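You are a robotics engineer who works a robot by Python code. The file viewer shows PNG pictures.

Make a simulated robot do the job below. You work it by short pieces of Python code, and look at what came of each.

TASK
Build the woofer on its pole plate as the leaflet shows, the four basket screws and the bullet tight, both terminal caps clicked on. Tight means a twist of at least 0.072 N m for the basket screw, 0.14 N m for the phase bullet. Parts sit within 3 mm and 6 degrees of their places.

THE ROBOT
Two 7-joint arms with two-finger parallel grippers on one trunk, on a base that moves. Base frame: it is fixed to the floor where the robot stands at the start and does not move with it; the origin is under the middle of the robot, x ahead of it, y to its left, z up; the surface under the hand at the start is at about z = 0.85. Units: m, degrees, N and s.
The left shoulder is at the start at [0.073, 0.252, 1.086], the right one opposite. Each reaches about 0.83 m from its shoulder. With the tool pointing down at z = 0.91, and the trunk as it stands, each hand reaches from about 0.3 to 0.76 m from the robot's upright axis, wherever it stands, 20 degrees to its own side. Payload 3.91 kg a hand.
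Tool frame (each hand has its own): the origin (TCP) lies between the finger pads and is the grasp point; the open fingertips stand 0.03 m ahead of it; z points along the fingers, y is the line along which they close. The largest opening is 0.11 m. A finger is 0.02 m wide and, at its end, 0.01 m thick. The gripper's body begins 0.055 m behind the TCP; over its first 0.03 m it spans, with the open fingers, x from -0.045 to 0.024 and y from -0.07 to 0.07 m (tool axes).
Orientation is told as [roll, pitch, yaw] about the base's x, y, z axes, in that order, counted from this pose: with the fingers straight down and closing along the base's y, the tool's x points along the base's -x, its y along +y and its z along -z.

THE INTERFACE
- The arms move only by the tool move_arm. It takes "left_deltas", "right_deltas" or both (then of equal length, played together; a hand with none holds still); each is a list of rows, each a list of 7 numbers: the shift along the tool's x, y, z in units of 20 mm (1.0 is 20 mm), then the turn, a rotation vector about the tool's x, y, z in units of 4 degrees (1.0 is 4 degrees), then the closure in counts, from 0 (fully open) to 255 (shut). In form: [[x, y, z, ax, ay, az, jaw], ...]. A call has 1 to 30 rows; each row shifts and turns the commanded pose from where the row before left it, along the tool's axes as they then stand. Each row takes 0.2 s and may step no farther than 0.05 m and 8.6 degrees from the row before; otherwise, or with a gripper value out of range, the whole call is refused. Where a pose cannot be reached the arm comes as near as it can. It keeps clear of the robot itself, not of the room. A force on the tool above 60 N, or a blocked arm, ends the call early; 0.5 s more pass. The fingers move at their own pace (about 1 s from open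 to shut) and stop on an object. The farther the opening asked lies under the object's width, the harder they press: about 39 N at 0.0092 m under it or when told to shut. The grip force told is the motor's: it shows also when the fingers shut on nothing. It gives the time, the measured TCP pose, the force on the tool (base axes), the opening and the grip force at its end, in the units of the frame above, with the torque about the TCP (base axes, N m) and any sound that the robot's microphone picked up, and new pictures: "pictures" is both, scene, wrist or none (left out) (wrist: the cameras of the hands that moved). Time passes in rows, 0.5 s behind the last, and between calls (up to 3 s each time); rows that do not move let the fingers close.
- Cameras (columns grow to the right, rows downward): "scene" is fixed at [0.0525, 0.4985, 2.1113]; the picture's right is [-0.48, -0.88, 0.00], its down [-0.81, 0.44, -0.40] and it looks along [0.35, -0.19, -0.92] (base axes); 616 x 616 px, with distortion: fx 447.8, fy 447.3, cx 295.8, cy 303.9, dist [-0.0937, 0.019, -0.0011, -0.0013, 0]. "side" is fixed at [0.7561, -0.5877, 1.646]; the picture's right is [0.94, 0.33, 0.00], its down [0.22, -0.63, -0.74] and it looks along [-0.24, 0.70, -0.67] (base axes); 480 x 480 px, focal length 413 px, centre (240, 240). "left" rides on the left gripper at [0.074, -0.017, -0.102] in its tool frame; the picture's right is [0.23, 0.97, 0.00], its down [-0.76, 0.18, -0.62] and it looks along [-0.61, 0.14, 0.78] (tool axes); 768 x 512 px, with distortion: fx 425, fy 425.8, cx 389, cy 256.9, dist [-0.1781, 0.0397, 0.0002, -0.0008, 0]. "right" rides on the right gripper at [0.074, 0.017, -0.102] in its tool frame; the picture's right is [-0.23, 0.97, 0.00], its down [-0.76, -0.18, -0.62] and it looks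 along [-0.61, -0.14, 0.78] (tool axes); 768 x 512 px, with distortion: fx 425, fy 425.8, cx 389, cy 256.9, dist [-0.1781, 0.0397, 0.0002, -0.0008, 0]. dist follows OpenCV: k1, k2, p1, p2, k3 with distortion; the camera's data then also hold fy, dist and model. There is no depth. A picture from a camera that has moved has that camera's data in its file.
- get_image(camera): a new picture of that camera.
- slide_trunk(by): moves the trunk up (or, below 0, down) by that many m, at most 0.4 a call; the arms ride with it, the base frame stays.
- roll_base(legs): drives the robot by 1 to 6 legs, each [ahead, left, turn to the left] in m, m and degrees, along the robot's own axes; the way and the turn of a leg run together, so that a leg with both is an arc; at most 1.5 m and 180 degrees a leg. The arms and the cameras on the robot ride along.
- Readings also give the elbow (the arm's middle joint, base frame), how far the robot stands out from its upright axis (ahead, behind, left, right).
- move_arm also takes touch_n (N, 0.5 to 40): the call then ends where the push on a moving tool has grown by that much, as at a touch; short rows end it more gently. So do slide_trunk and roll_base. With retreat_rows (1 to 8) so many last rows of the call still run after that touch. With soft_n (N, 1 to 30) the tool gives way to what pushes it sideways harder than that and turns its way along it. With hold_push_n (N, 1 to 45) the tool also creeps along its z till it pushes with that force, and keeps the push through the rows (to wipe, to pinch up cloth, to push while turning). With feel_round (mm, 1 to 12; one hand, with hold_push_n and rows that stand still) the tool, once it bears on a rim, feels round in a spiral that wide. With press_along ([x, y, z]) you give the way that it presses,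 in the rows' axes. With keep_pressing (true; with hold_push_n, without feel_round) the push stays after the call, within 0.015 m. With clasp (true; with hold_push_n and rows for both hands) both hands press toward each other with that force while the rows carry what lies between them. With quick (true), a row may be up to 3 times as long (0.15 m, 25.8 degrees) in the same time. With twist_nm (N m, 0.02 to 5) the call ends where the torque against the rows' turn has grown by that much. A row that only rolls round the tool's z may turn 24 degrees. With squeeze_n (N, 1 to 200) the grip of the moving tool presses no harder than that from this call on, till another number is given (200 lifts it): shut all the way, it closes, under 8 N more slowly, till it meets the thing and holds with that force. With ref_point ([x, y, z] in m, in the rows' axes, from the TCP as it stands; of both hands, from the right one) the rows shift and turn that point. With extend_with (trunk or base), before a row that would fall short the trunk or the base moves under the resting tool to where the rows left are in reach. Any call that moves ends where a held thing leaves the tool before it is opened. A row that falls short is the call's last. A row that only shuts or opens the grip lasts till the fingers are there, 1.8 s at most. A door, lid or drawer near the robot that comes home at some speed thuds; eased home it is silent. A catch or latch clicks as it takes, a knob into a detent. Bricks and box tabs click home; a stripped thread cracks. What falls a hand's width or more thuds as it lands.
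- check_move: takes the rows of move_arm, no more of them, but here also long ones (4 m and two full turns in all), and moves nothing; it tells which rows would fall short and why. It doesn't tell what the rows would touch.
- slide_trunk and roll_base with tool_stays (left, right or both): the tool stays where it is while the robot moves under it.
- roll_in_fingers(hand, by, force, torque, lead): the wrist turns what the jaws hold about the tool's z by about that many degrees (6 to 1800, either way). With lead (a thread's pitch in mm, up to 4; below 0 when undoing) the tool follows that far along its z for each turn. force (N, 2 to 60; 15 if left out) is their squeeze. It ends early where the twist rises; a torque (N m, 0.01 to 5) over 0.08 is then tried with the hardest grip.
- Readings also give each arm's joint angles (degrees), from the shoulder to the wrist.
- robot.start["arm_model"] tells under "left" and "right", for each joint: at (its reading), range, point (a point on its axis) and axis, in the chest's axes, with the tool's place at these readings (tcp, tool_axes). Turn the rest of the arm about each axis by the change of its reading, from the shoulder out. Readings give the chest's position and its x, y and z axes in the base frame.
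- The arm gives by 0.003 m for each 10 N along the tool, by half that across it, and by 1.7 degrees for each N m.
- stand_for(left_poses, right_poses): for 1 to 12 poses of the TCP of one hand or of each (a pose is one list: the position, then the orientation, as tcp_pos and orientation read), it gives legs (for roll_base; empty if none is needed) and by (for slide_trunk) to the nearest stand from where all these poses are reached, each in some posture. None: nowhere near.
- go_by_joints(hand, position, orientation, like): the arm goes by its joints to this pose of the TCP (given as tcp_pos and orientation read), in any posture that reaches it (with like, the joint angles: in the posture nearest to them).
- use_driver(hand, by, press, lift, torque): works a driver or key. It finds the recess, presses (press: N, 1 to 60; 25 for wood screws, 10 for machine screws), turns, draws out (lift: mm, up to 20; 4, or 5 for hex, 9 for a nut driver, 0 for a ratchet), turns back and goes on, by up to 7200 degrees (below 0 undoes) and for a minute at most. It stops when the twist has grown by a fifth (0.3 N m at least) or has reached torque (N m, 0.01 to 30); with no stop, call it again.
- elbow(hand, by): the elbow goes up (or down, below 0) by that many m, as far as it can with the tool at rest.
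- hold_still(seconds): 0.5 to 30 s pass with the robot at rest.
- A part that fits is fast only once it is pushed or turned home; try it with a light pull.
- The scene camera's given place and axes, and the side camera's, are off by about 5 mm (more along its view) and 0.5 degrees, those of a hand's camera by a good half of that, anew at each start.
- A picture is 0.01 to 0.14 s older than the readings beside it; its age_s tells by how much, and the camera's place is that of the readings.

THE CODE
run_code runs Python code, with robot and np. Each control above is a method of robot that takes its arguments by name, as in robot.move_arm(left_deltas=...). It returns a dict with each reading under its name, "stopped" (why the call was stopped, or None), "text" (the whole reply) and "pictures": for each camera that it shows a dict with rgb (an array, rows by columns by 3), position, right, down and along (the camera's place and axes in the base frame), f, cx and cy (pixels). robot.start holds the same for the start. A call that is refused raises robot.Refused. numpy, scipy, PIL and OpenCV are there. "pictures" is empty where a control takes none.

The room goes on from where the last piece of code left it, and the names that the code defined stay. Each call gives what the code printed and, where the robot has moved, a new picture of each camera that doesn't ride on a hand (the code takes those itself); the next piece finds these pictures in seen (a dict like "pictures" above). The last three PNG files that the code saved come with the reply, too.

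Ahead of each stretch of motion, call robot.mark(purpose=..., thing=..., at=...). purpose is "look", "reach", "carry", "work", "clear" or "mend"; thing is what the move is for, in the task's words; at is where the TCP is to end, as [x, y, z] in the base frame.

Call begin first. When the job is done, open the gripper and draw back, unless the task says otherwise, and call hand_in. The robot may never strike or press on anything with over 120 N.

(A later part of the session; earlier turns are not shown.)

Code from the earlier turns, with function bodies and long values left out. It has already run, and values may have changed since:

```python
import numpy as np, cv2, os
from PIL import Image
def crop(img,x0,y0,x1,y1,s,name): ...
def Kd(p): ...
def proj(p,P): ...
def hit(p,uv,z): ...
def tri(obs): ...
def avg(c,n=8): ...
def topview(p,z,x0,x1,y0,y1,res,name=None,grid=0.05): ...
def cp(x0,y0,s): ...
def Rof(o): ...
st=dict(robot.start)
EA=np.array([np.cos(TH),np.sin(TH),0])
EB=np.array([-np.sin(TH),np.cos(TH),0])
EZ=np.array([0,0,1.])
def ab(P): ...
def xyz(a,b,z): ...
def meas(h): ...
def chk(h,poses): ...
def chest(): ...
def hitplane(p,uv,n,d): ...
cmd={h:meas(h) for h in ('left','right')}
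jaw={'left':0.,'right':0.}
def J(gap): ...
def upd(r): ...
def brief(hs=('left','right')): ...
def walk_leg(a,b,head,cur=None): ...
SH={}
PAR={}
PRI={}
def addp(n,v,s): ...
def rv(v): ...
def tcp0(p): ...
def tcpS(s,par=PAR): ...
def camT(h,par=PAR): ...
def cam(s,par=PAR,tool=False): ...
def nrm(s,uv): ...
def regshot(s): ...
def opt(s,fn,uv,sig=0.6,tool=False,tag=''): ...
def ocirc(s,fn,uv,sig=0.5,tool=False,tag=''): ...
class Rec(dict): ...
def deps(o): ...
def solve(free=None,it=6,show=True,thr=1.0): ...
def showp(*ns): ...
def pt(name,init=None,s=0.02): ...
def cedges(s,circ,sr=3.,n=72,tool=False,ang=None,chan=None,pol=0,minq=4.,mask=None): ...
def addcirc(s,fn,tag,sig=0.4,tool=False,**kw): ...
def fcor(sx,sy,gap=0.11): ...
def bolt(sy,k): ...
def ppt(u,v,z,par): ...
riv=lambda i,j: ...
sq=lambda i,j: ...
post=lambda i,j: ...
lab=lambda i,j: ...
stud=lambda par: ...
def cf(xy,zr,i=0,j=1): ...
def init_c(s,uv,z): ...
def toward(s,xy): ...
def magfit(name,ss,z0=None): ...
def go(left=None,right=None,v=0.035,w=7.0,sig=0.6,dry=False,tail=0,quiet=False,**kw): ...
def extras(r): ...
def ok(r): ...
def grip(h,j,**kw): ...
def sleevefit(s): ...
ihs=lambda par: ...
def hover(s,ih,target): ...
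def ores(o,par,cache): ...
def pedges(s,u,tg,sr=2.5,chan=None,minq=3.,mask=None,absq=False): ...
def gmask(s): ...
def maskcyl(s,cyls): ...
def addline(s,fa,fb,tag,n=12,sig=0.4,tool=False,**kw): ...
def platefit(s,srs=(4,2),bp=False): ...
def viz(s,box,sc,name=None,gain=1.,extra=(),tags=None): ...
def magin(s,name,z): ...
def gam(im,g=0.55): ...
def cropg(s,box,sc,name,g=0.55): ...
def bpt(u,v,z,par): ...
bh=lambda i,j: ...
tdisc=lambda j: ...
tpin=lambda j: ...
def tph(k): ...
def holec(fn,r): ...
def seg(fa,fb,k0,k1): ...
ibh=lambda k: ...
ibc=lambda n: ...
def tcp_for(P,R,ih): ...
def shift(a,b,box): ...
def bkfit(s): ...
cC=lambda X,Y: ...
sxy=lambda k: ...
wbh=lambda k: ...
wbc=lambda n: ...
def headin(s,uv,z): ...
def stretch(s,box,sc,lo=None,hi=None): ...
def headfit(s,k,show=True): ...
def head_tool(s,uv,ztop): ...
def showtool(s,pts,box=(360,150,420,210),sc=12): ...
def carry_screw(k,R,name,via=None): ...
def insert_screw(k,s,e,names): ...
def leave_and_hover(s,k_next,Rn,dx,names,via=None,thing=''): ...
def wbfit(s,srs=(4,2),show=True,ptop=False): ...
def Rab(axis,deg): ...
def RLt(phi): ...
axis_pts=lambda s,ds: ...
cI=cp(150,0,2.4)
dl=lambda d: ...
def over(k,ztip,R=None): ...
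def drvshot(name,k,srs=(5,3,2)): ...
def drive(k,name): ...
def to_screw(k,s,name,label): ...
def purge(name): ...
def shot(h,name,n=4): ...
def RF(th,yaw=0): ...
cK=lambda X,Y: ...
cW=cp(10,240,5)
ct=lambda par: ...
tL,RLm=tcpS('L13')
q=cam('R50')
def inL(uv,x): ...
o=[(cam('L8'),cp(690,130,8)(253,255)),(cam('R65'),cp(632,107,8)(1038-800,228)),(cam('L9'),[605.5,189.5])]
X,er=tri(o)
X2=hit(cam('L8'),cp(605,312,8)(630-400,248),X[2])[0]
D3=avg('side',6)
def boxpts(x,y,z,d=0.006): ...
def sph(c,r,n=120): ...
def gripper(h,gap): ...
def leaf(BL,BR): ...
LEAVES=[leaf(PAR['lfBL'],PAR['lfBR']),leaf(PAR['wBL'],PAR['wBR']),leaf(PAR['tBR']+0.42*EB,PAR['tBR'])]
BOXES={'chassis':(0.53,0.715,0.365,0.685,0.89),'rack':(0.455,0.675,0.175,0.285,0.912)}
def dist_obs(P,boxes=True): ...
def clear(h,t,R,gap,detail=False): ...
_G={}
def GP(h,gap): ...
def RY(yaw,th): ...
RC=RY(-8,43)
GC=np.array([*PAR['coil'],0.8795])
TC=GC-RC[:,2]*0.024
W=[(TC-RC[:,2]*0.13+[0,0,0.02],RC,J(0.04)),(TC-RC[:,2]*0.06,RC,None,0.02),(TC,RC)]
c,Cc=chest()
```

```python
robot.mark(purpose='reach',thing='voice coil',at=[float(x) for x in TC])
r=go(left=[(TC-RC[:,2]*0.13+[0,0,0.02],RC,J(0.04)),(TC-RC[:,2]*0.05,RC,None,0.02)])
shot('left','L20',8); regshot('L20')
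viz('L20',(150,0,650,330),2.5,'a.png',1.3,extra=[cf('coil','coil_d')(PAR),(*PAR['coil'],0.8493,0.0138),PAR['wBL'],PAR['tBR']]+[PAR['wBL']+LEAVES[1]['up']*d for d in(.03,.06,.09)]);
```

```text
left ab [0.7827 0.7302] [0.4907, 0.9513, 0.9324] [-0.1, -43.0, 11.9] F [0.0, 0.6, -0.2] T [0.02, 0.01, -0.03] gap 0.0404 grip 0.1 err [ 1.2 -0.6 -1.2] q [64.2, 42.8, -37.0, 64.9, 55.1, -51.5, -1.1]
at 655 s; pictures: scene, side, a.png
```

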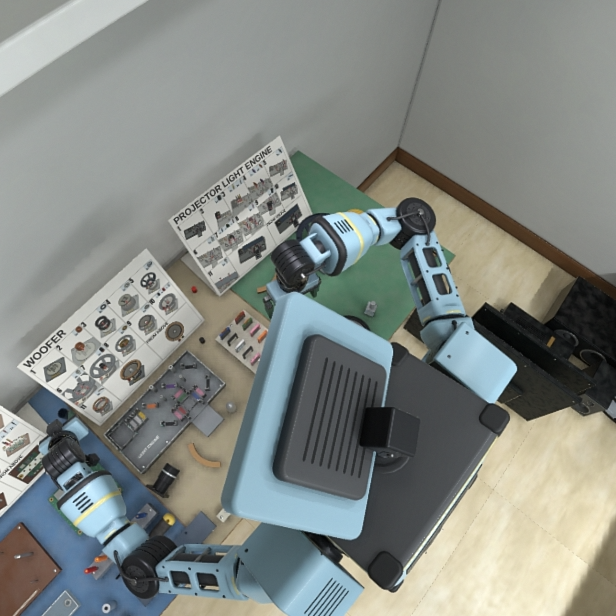

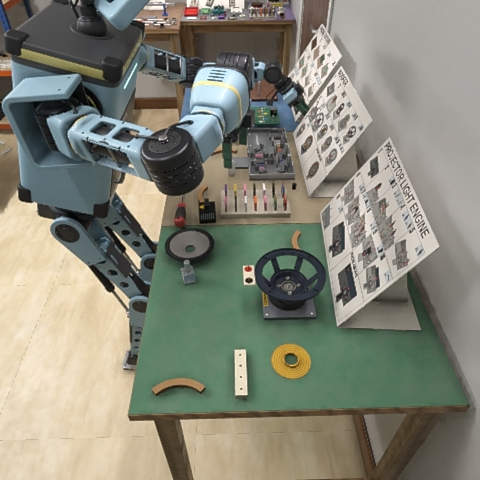

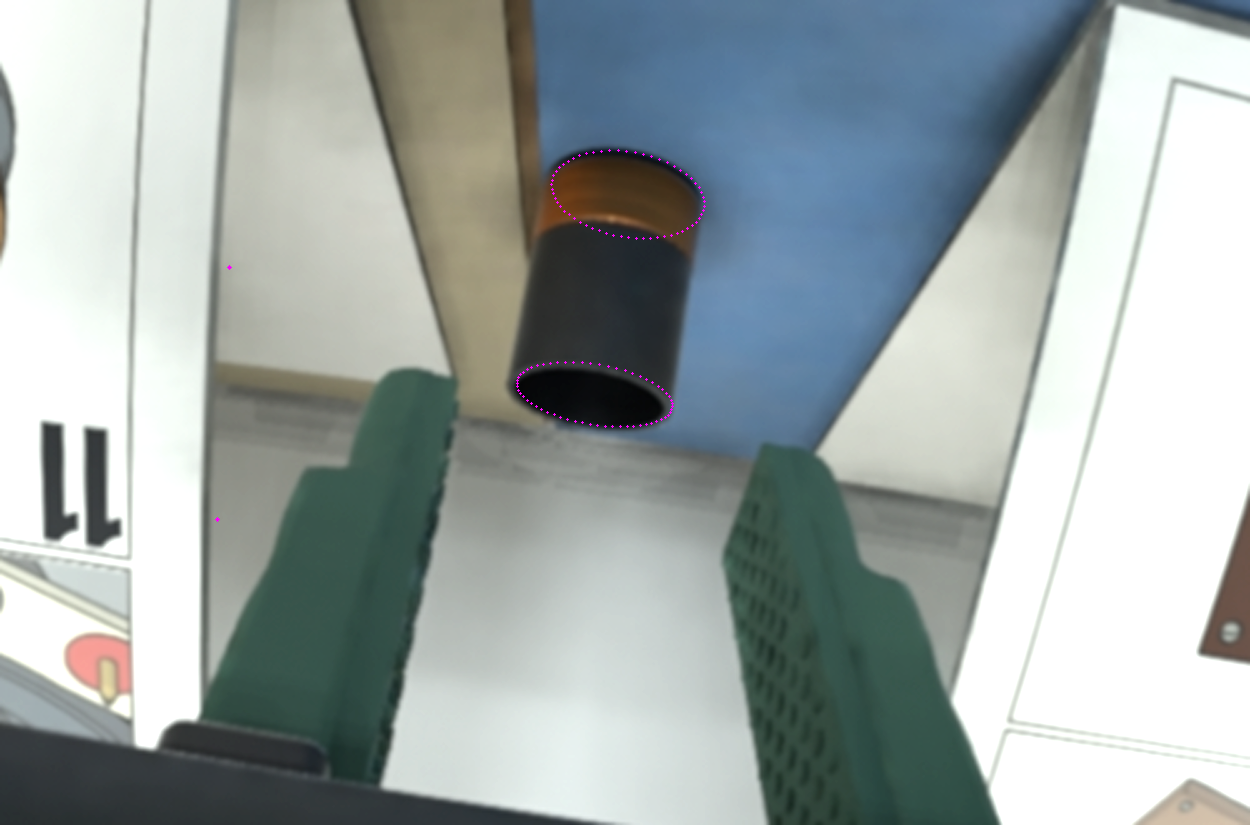

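```python
import inspect, time
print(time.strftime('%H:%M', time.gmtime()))
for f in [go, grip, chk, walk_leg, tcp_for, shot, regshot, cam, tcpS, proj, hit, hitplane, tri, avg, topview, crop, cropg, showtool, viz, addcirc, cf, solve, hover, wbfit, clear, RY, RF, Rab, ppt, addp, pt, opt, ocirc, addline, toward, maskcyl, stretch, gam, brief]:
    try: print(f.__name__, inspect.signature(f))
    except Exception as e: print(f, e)
print(RC, GC, TC)
print(tcpS('L20'), cmd['left'], meas('left'))
print(list(PAR.keys()))
crop('L20',(0,0,768,512),1.5,'a.png')
```

```text
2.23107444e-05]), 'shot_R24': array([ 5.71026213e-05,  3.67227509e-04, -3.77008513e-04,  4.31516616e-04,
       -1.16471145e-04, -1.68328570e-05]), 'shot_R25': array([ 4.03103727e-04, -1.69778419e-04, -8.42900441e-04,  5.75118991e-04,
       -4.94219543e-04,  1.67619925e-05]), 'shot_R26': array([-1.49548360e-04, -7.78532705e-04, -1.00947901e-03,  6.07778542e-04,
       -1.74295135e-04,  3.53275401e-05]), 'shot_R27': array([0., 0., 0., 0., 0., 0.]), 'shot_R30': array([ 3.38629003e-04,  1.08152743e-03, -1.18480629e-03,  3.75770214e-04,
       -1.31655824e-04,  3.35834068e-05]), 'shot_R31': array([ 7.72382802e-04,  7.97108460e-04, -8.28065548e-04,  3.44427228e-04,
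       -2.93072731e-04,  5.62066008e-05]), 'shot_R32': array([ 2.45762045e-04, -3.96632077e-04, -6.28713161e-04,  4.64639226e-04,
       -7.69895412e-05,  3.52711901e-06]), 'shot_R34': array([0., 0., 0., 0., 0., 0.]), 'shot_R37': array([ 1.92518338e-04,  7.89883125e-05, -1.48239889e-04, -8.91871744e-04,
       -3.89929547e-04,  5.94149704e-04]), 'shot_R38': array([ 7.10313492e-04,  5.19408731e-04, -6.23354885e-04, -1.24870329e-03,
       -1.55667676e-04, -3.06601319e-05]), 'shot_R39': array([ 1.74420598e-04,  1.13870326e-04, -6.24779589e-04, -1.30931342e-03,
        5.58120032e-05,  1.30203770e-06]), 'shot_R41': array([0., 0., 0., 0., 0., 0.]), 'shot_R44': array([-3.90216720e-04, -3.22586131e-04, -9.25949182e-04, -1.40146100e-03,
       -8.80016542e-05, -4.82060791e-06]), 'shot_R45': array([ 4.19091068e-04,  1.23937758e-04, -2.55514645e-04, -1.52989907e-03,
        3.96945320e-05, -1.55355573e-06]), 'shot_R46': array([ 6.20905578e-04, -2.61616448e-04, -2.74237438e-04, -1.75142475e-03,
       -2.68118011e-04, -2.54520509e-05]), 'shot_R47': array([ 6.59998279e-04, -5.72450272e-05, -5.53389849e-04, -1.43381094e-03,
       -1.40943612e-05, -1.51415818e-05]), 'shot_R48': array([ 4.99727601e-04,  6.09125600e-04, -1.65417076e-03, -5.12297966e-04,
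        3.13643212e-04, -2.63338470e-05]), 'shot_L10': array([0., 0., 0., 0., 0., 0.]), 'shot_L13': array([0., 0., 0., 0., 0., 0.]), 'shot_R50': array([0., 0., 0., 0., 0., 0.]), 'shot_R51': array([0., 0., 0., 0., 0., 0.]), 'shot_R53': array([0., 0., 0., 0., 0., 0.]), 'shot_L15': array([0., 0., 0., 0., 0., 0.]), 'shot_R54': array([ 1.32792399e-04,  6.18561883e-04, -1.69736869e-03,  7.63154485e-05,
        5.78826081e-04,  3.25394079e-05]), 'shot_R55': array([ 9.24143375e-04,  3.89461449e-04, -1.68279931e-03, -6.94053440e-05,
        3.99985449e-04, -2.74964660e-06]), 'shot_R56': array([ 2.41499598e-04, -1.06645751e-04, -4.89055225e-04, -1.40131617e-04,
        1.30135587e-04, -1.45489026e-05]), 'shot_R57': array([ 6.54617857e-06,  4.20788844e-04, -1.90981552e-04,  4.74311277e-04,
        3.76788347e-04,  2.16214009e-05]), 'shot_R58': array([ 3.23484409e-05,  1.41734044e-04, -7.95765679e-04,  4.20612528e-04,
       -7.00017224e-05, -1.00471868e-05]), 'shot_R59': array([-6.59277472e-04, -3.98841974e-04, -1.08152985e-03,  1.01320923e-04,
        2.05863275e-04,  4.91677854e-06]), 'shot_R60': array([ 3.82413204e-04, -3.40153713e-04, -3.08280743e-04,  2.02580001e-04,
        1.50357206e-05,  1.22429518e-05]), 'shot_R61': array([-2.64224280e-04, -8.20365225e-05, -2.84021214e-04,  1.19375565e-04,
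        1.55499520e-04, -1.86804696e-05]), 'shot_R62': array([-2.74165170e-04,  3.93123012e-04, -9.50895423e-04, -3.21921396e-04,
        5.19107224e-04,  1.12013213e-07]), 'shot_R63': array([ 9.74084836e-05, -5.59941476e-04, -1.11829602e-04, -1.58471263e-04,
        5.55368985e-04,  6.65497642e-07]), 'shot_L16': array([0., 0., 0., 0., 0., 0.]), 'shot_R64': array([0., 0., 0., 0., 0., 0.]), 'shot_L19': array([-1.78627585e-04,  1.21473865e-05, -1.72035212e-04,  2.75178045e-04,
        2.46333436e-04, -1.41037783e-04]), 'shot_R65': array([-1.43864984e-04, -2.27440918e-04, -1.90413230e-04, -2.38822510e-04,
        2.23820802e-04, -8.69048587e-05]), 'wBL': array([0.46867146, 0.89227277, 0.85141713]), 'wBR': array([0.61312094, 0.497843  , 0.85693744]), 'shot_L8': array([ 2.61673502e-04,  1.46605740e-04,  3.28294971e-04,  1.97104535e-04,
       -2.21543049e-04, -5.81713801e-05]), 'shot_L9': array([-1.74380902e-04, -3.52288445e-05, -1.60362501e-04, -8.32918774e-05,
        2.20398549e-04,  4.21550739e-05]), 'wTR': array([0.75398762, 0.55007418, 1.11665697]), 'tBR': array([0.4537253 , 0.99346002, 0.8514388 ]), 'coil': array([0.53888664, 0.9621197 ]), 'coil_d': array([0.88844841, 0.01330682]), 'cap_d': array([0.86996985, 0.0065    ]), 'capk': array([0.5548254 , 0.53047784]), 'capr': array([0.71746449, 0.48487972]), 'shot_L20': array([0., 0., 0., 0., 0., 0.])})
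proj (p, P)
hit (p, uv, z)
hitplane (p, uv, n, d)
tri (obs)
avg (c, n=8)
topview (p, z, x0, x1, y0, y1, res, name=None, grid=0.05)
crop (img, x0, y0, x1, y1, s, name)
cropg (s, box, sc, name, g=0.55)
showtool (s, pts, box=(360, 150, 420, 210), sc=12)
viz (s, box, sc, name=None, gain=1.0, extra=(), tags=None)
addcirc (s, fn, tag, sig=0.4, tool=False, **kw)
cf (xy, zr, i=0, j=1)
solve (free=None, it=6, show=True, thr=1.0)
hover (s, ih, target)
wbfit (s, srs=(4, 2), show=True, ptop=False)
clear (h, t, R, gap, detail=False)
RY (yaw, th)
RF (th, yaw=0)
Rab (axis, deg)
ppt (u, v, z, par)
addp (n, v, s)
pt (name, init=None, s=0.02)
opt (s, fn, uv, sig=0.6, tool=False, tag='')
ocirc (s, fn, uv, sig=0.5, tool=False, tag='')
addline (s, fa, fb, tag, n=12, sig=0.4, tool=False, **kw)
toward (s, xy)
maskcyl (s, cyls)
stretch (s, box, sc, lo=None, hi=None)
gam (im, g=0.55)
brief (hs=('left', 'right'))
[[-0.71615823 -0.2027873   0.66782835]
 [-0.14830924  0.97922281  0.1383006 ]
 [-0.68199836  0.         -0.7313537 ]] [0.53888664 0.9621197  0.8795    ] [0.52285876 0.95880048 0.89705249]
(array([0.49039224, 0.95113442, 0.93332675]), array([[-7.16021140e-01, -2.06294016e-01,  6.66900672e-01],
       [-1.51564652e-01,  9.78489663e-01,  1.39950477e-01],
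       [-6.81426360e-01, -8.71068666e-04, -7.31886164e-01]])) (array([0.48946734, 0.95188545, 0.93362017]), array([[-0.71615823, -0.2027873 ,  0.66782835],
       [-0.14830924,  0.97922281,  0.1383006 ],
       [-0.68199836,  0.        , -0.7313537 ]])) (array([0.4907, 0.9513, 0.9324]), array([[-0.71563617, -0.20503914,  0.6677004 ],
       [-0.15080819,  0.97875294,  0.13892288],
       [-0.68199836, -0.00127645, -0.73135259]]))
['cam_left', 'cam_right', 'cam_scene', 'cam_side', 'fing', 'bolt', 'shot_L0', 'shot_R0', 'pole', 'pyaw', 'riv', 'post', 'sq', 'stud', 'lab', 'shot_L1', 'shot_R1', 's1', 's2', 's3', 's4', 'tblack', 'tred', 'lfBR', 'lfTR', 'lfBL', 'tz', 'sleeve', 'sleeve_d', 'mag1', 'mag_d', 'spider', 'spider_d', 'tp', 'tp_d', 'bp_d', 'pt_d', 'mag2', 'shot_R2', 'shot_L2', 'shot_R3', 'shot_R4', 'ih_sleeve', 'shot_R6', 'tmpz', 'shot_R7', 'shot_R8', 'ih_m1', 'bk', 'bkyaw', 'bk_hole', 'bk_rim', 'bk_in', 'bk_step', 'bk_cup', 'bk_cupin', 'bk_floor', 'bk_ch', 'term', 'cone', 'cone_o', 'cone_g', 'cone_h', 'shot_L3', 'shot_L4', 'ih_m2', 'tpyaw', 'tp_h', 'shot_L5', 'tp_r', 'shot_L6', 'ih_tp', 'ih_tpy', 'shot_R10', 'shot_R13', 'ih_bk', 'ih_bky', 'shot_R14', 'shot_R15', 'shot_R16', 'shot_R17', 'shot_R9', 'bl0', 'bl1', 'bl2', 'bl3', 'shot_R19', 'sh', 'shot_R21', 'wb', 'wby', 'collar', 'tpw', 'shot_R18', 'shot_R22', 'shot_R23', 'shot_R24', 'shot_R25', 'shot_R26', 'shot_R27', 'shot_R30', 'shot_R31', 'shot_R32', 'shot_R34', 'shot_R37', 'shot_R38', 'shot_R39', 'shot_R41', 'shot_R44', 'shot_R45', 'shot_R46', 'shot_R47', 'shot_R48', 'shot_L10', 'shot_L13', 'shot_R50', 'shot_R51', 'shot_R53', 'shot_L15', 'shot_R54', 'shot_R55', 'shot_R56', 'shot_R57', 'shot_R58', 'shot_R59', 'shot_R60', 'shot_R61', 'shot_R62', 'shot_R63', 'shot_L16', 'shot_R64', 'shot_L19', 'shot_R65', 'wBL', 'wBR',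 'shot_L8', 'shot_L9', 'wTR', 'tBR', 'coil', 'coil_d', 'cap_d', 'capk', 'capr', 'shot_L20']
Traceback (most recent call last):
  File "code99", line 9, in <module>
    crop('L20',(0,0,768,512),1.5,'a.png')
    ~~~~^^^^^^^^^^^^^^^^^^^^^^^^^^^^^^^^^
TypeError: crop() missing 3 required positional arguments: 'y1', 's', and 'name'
at 655 s; pictures: none, as the robot has not moved
```

```python
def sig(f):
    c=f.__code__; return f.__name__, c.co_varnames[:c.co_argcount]
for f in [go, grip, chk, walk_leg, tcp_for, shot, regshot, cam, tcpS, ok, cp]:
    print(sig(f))
cropg('L20',(0,0,768,512),1.5,'a.png',g=0.7)
print(jaw, st.keys())
```

```text
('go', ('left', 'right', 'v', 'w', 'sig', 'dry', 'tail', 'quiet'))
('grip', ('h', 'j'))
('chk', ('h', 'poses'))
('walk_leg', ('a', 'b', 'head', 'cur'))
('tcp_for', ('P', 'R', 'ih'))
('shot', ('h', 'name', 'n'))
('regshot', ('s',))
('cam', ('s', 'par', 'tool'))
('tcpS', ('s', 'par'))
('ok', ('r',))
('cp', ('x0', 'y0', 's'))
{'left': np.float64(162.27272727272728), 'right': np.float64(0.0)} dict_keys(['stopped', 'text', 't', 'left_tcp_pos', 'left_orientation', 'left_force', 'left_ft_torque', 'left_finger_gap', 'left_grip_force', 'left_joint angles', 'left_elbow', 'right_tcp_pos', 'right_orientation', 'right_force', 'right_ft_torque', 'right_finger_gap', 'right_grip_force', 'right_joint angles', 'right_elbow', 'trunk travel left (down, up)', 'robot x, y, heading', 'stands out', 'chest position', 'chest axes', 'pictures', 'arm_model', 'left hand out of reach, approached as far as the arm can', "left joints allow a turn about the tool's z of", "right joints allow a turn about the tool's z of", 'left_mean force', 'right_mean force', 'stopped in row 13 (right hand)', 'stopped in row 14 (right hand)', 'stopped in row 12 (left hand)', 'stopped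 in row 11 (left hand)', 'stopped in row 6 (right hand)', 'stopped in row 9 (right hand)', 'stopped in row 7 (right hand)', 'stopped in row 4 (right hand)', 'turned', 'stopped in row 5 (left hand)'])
at 655 s; pictures: a.png
```

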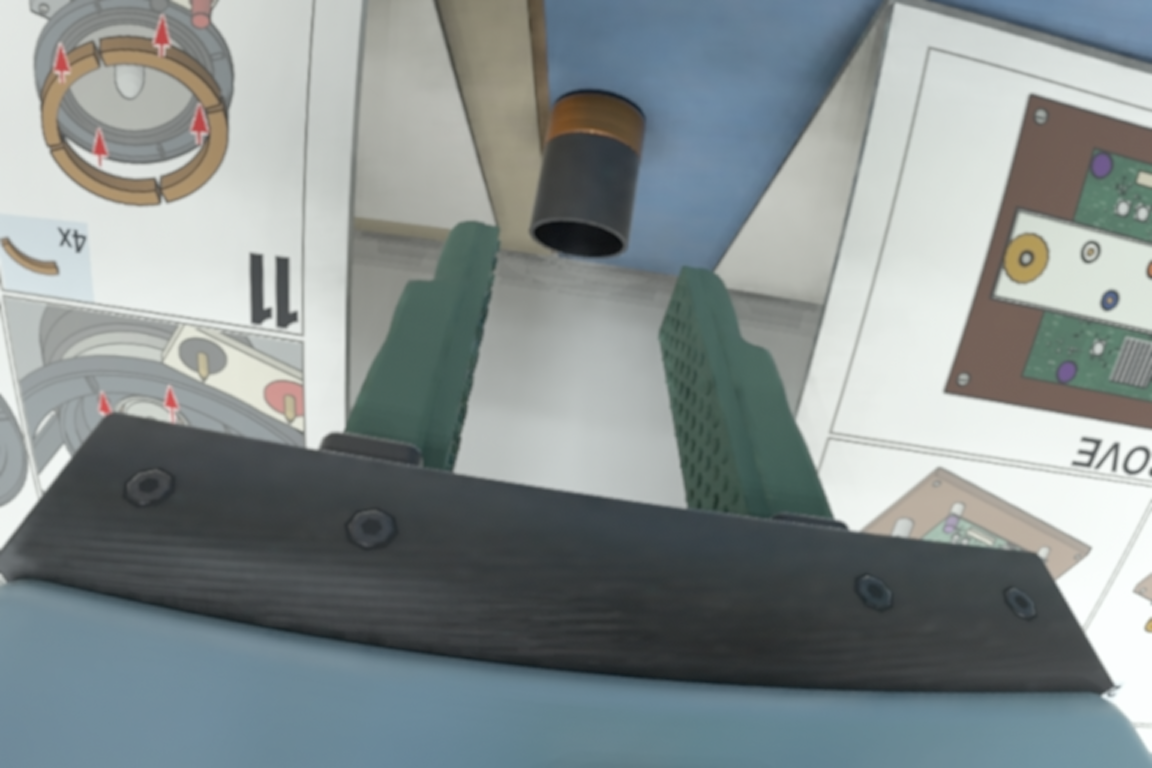

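```python
GC=np.array([*PAR['coil'],0.8795])-0.0005*np.array([EB[0],EB[1],0])
TC=GC-RC[:,2]*0.024
print(clear('left',TC,RC,0.038))
robot.mark(purpose='reach',thing='voice coil',at=TC.tolist())
r=go(left=[(TC,RC,J(0.038),0.012)],touch_n=6)
print(r['stopped']); brief(('left',))
shot('left','L21',4); regshot('L21')
cropg('L21',(230,40,560,300),3,'a.png',g=0.7)
```

```text
0.005264825026143276
left ab [0.8162 0.7249] [0.5241, 0.9576, 0.8967] [0.0, -43.0, 11.6] F [-0.3, 1.4, 0.0] T [0.0, 0.06, 0.0] gap 0.0384 grip 0.0 err [ 1.1 -0.7 -0.4] q [69.4, 33.9, -37.7, 46.4, 57.3, -45.6, -12.1]
None
left ab [0.8162 0.7249] [0.5241, 0.9576, 0.8967] [0.0, -43.0, 11.6] F [-0.3, 1.4, 0.0] T [0.0, 0.06, 0.0] gap 0.0384 grip 0.0 err [ 1.1 -0.7 -0.4] q [69.4, 33.9, -37.7, 46.4, 57.3, -45.6, -12.1]
at 657 s; pictures: scene, side, a.png
```

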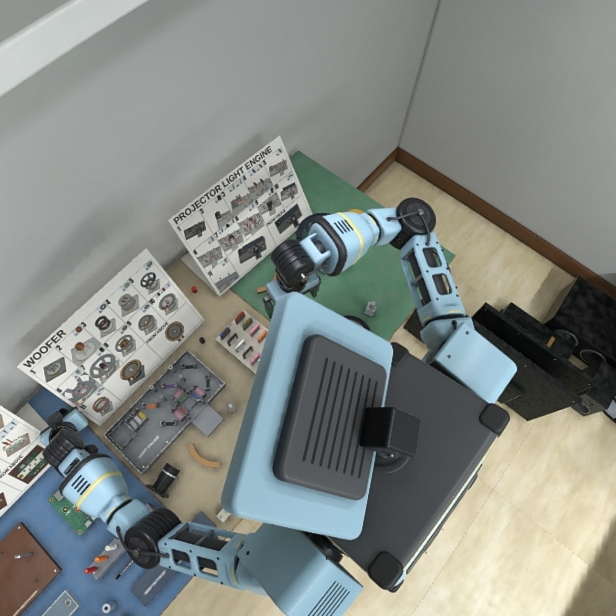

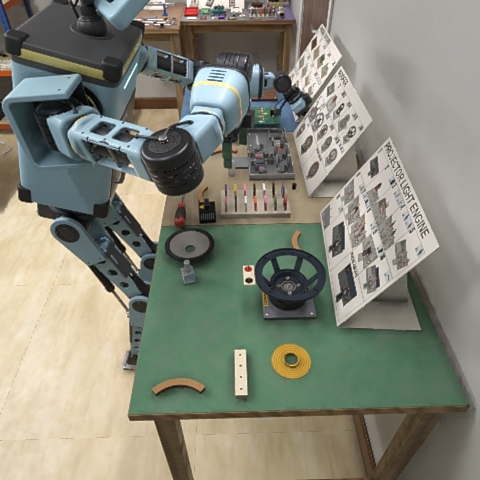

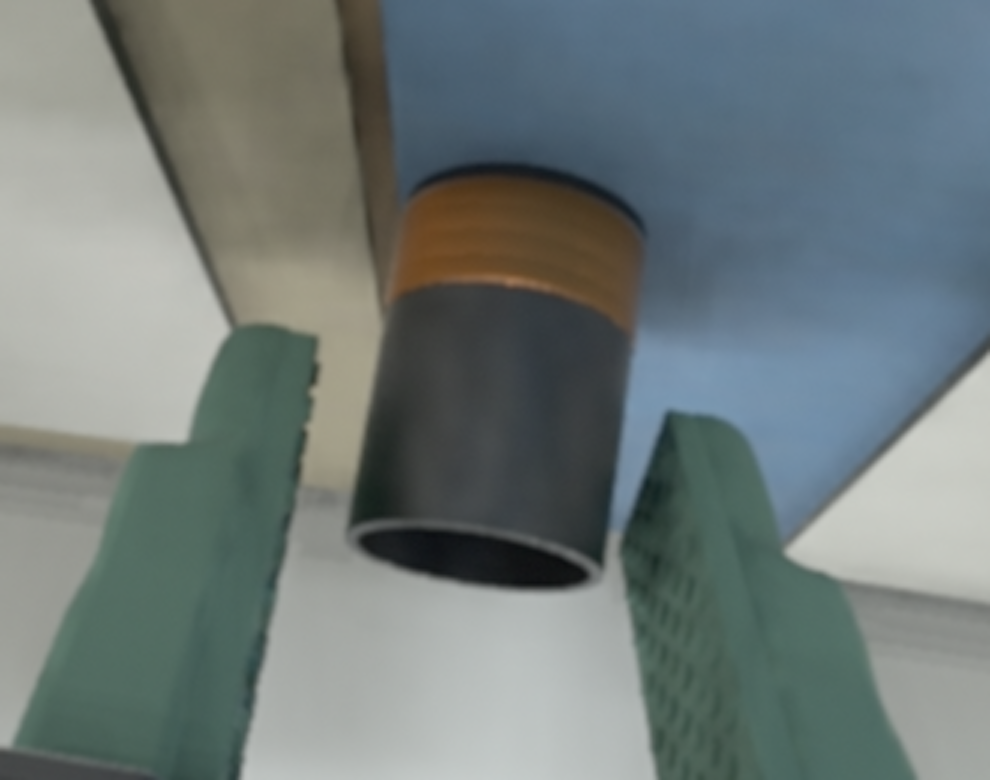

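```python
r=grip('left',255,squeeze_n=12)
brief(('left',))
shot('left','L22',4); regshot('L22')
cropg('L22',(230,40,560,300),3,'a.png',g=0.7)
```

```text
left ab [0.8162 0.7248] [0.5241, 0.9575, 0.8967] [0.0, -43.0, 11.6] F [0.5, 0.5, 1.0] T [-0.02, 0.02, 0.01] gap 0.0278 grip 11.2 err [ 1.1 -0.8 -0.4] q [69.4, 33.9, -37.7, 46.4, 57.2, -45.6, -12.1]
left ab [0.8162 0.7248] [0.5241, 0.9575, 0.8967] [0.0, -43.0, 11.6] F [0.5, 0.5, 1.0] T [-0.02, 0.02, 0.01] gap 0.0278 grip 11.2 err [ 1.1 -0.8 -0.4] q [69.4, 33.9, -37.7, 46.4, 57.2, -45.6, -12.1]
at 659 s; pictures: scene, side, a.png
```

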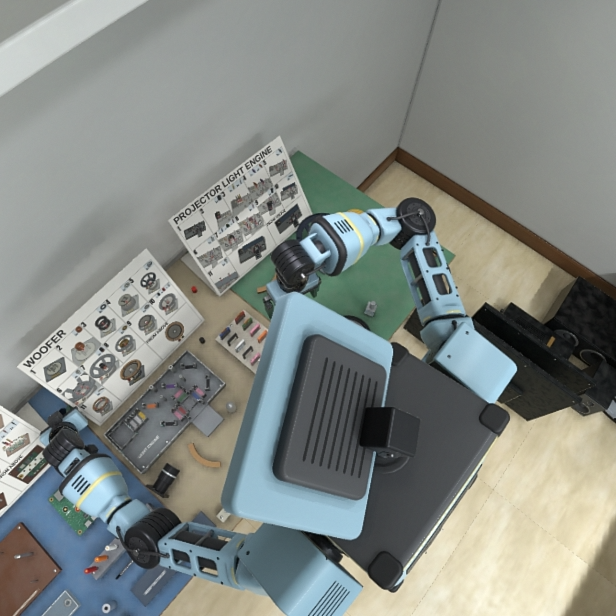

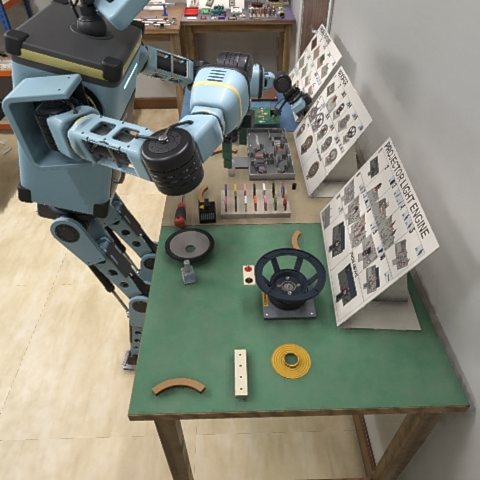

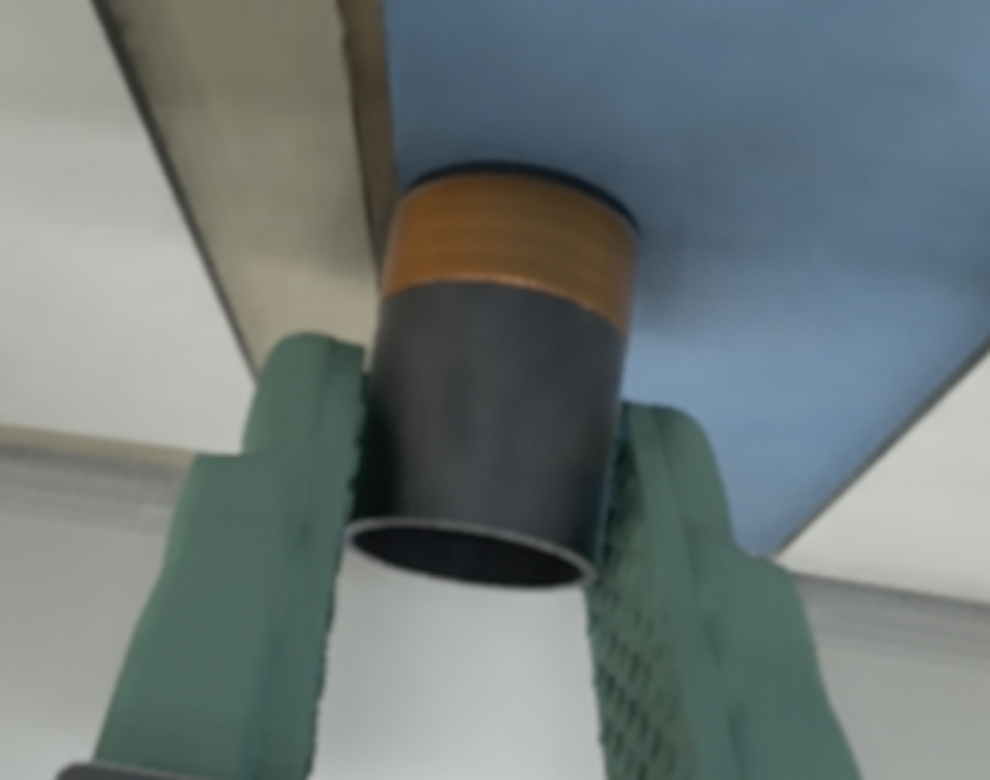

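```python
print(st['robot x, y, heading'])
p0,R0=cmd['left']
DB=-0.13-0.2985
RP=RY(-28,43)
polex=np.array([*PAR['pole'],0])
ih0=np.array([0,0,0.024])
hov=np.array([*PAR['pole'],0.9165+0.085])-RP[:,2]*0.024
print(ab(hov),hov)
carry=hov-DB*np.array([EB[0],EB[1],0])
W=[(p0+[0,0,0.006]-R0[:,2]*0.004,R0,None,0.006),(p0+[0,0,0.012]-R0[:,2]*0.07,R0,None,0.02),(p0+[0,0,0.012]-R0[:,2]*0.14,R0,None,0.035),(carry,RP,None,0.045)]
for w in W: print(ab(w[0]),w[0][2],clear('left',w[0],w[1],0.028))
for s in np.linspace(0,1,6):
    p=W[2][0]*(1-s)+carry*s; print(clear('left',p,R0 if s<0.5 else RP,0.028))
print(chk('left',[(w[0],w[1]) for w in W]))
```

```text
[-0.0052, 0.3149, 19.1]
[ 0.6228 -0.1486] [0.63645256 0.07005905 1.01905249]
[0.8128 0.7263] 0.9059779036453367 0.010610178320654728
[0.7682 0.7326] 0.960247247952202 0.022743249133764395
[0.7209 0.7392] 1.0114420070655439 0.0755845608590528
[0.6228 0.2799] 1.0190524888388601 0.07829189418965998
0.0755845608590528
0.0818646408918798
0.0957256051256703
0.09724770148033346
0.09707388424748623
0.07829189418965998
every row is in reach
at 659 s; pictures: scene, side
```

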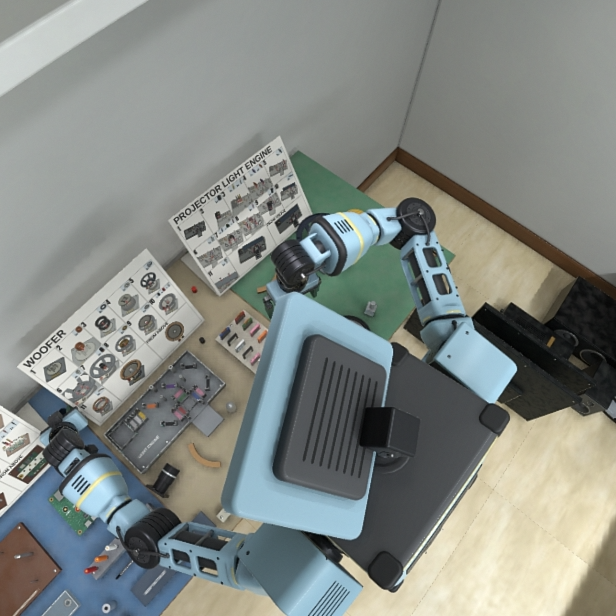

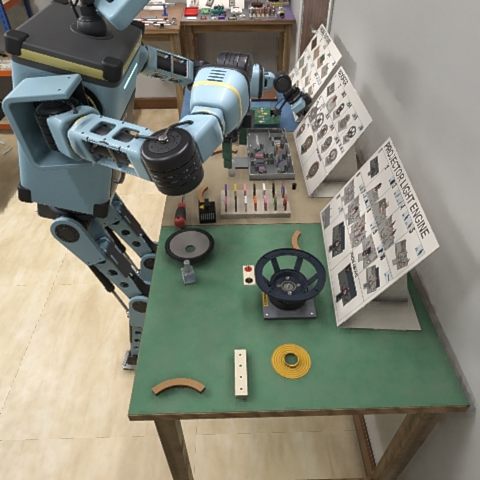

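```python
carry=carry+[0,0,0.008]
W[-1]=(carry,RP,None,0.045)
robot.mark(purpose='carry',thing='voice coil',at=(hov+[0,0,0.008]).tolist())
WR=[(xyz(0.615,-0.335-DB,1.03),RY(0,0),J(0.052),0.02)]
r=go(left=W,right=WR)
print(r['stopped'])
shot('left','L23',4); regshot('L23')
shot('right','R66',4); regshot('R66')
cropg('L23',(0,0,768,512),1.5,'a.png',g=0.7)
cropg('R66',(0,0,768,512),1.5,'b.png',g=0.7)
```

```text
left ab [0.622  0.2786] [0.4917, 0.472, 1.0253] [-0.1, -43.3, -8.2] F [-0.1, 0.3, -0.4] T [0.0, 0.0, 0.0] gap 0.0278 grip 11.5 err [-0.3 -1.5 -1.8] q [69.0, 13.6, -56.9, 107.3, 27.4, -86.1, 40.1]
right ab [0.6147 0.093 ] [0.5474, 0.2948, 1.028] [0.0, 0.2, 19.7] F [0.1, 0.8, -0.7] T [0.01, -0.02, 0.01] gap 0.0517 grip 0.1 err [-0.1 -0.5 -2. ] q [101.9, 38.2, -83.6, 93.2, -93.2, 93.8, -125.9]
None
at 664 s; pictures: scene, side, a.png, b.png
```

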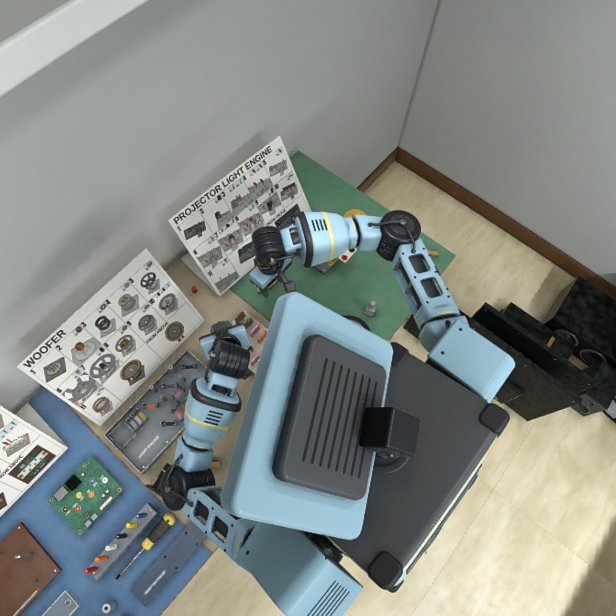

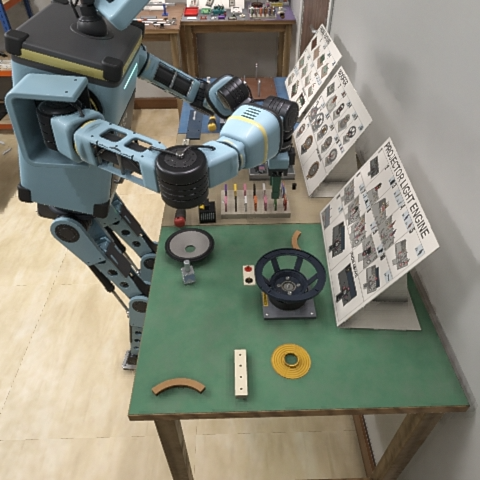

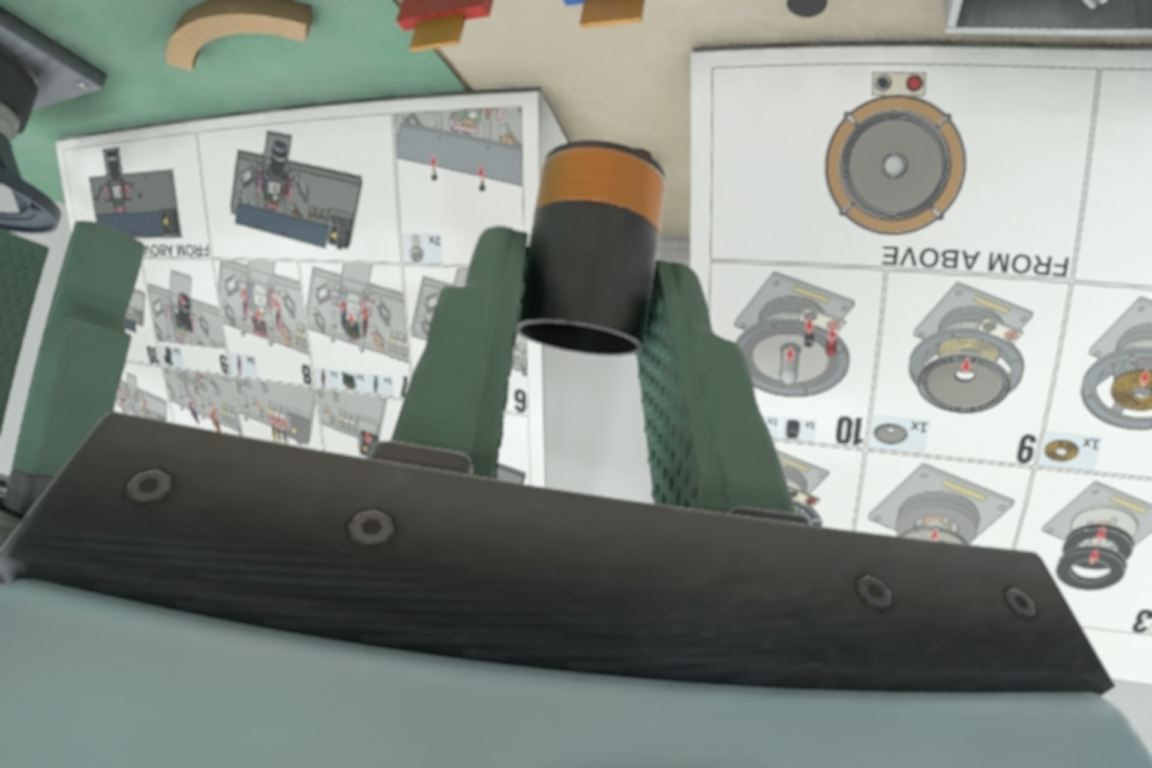

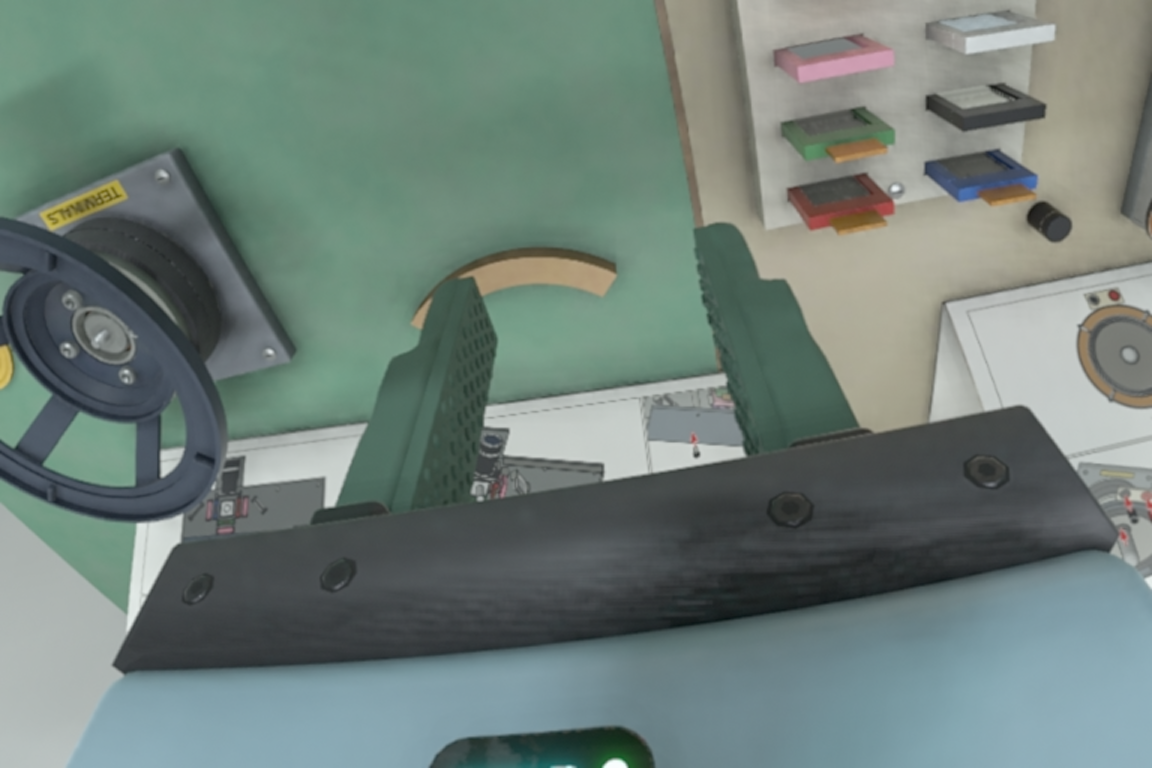

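```python
leg=walk_leg(0.10,-0.13,19.7); print(leg)
r=robot.roll_base(legs=[leg]); upd(r); print(r['stopped'], r['robot x, y, heading'])
for h in ('left','right'): cmd[h]=meas(h)
brief()
shot('left','L24',4); regshot('L24')
shot('right','R67',4); regshot('R67')
cropg('L24',(0,0,768,512),1.5,'a.png',g=0.7)
cropg('R67',(0,0,768,512),1.5,'b.png',g=0.7)
```

```text
[0.0010808491184465811, -0.42825784741503153, 0.5999999999999979]
None [0.1391, -0.096, 19.9]
left ab [ 0.6229 -0.1532] [0.6381, 0.0657, 1.0256] [0.0, -43.2, -7.7] F [0.7, -0.6, 0.6] T [0.02, 0.02, -0.01] gap 0.0278 grip 11.5 err [0. 0. 0.] q [69.0, 13.6, -56.9, 107.3, 27.5, -86.1, 40.0]
right ab [ 0.6167 -0.3402] [0.6953, -0.1124, 1.0298] [0.1, 0.2, 20.2] F [0.3, -0.7, 0.7] T [-0.03, 0.02, -0.01] gap 0.0517 grip 0.0 err [0. 0. 0.] q [101.9, 38.3, -83.6, 93.2, -93.1, 93.8, -125.9]
at 668 s; pictures: scene, side, a.png, b.png
```

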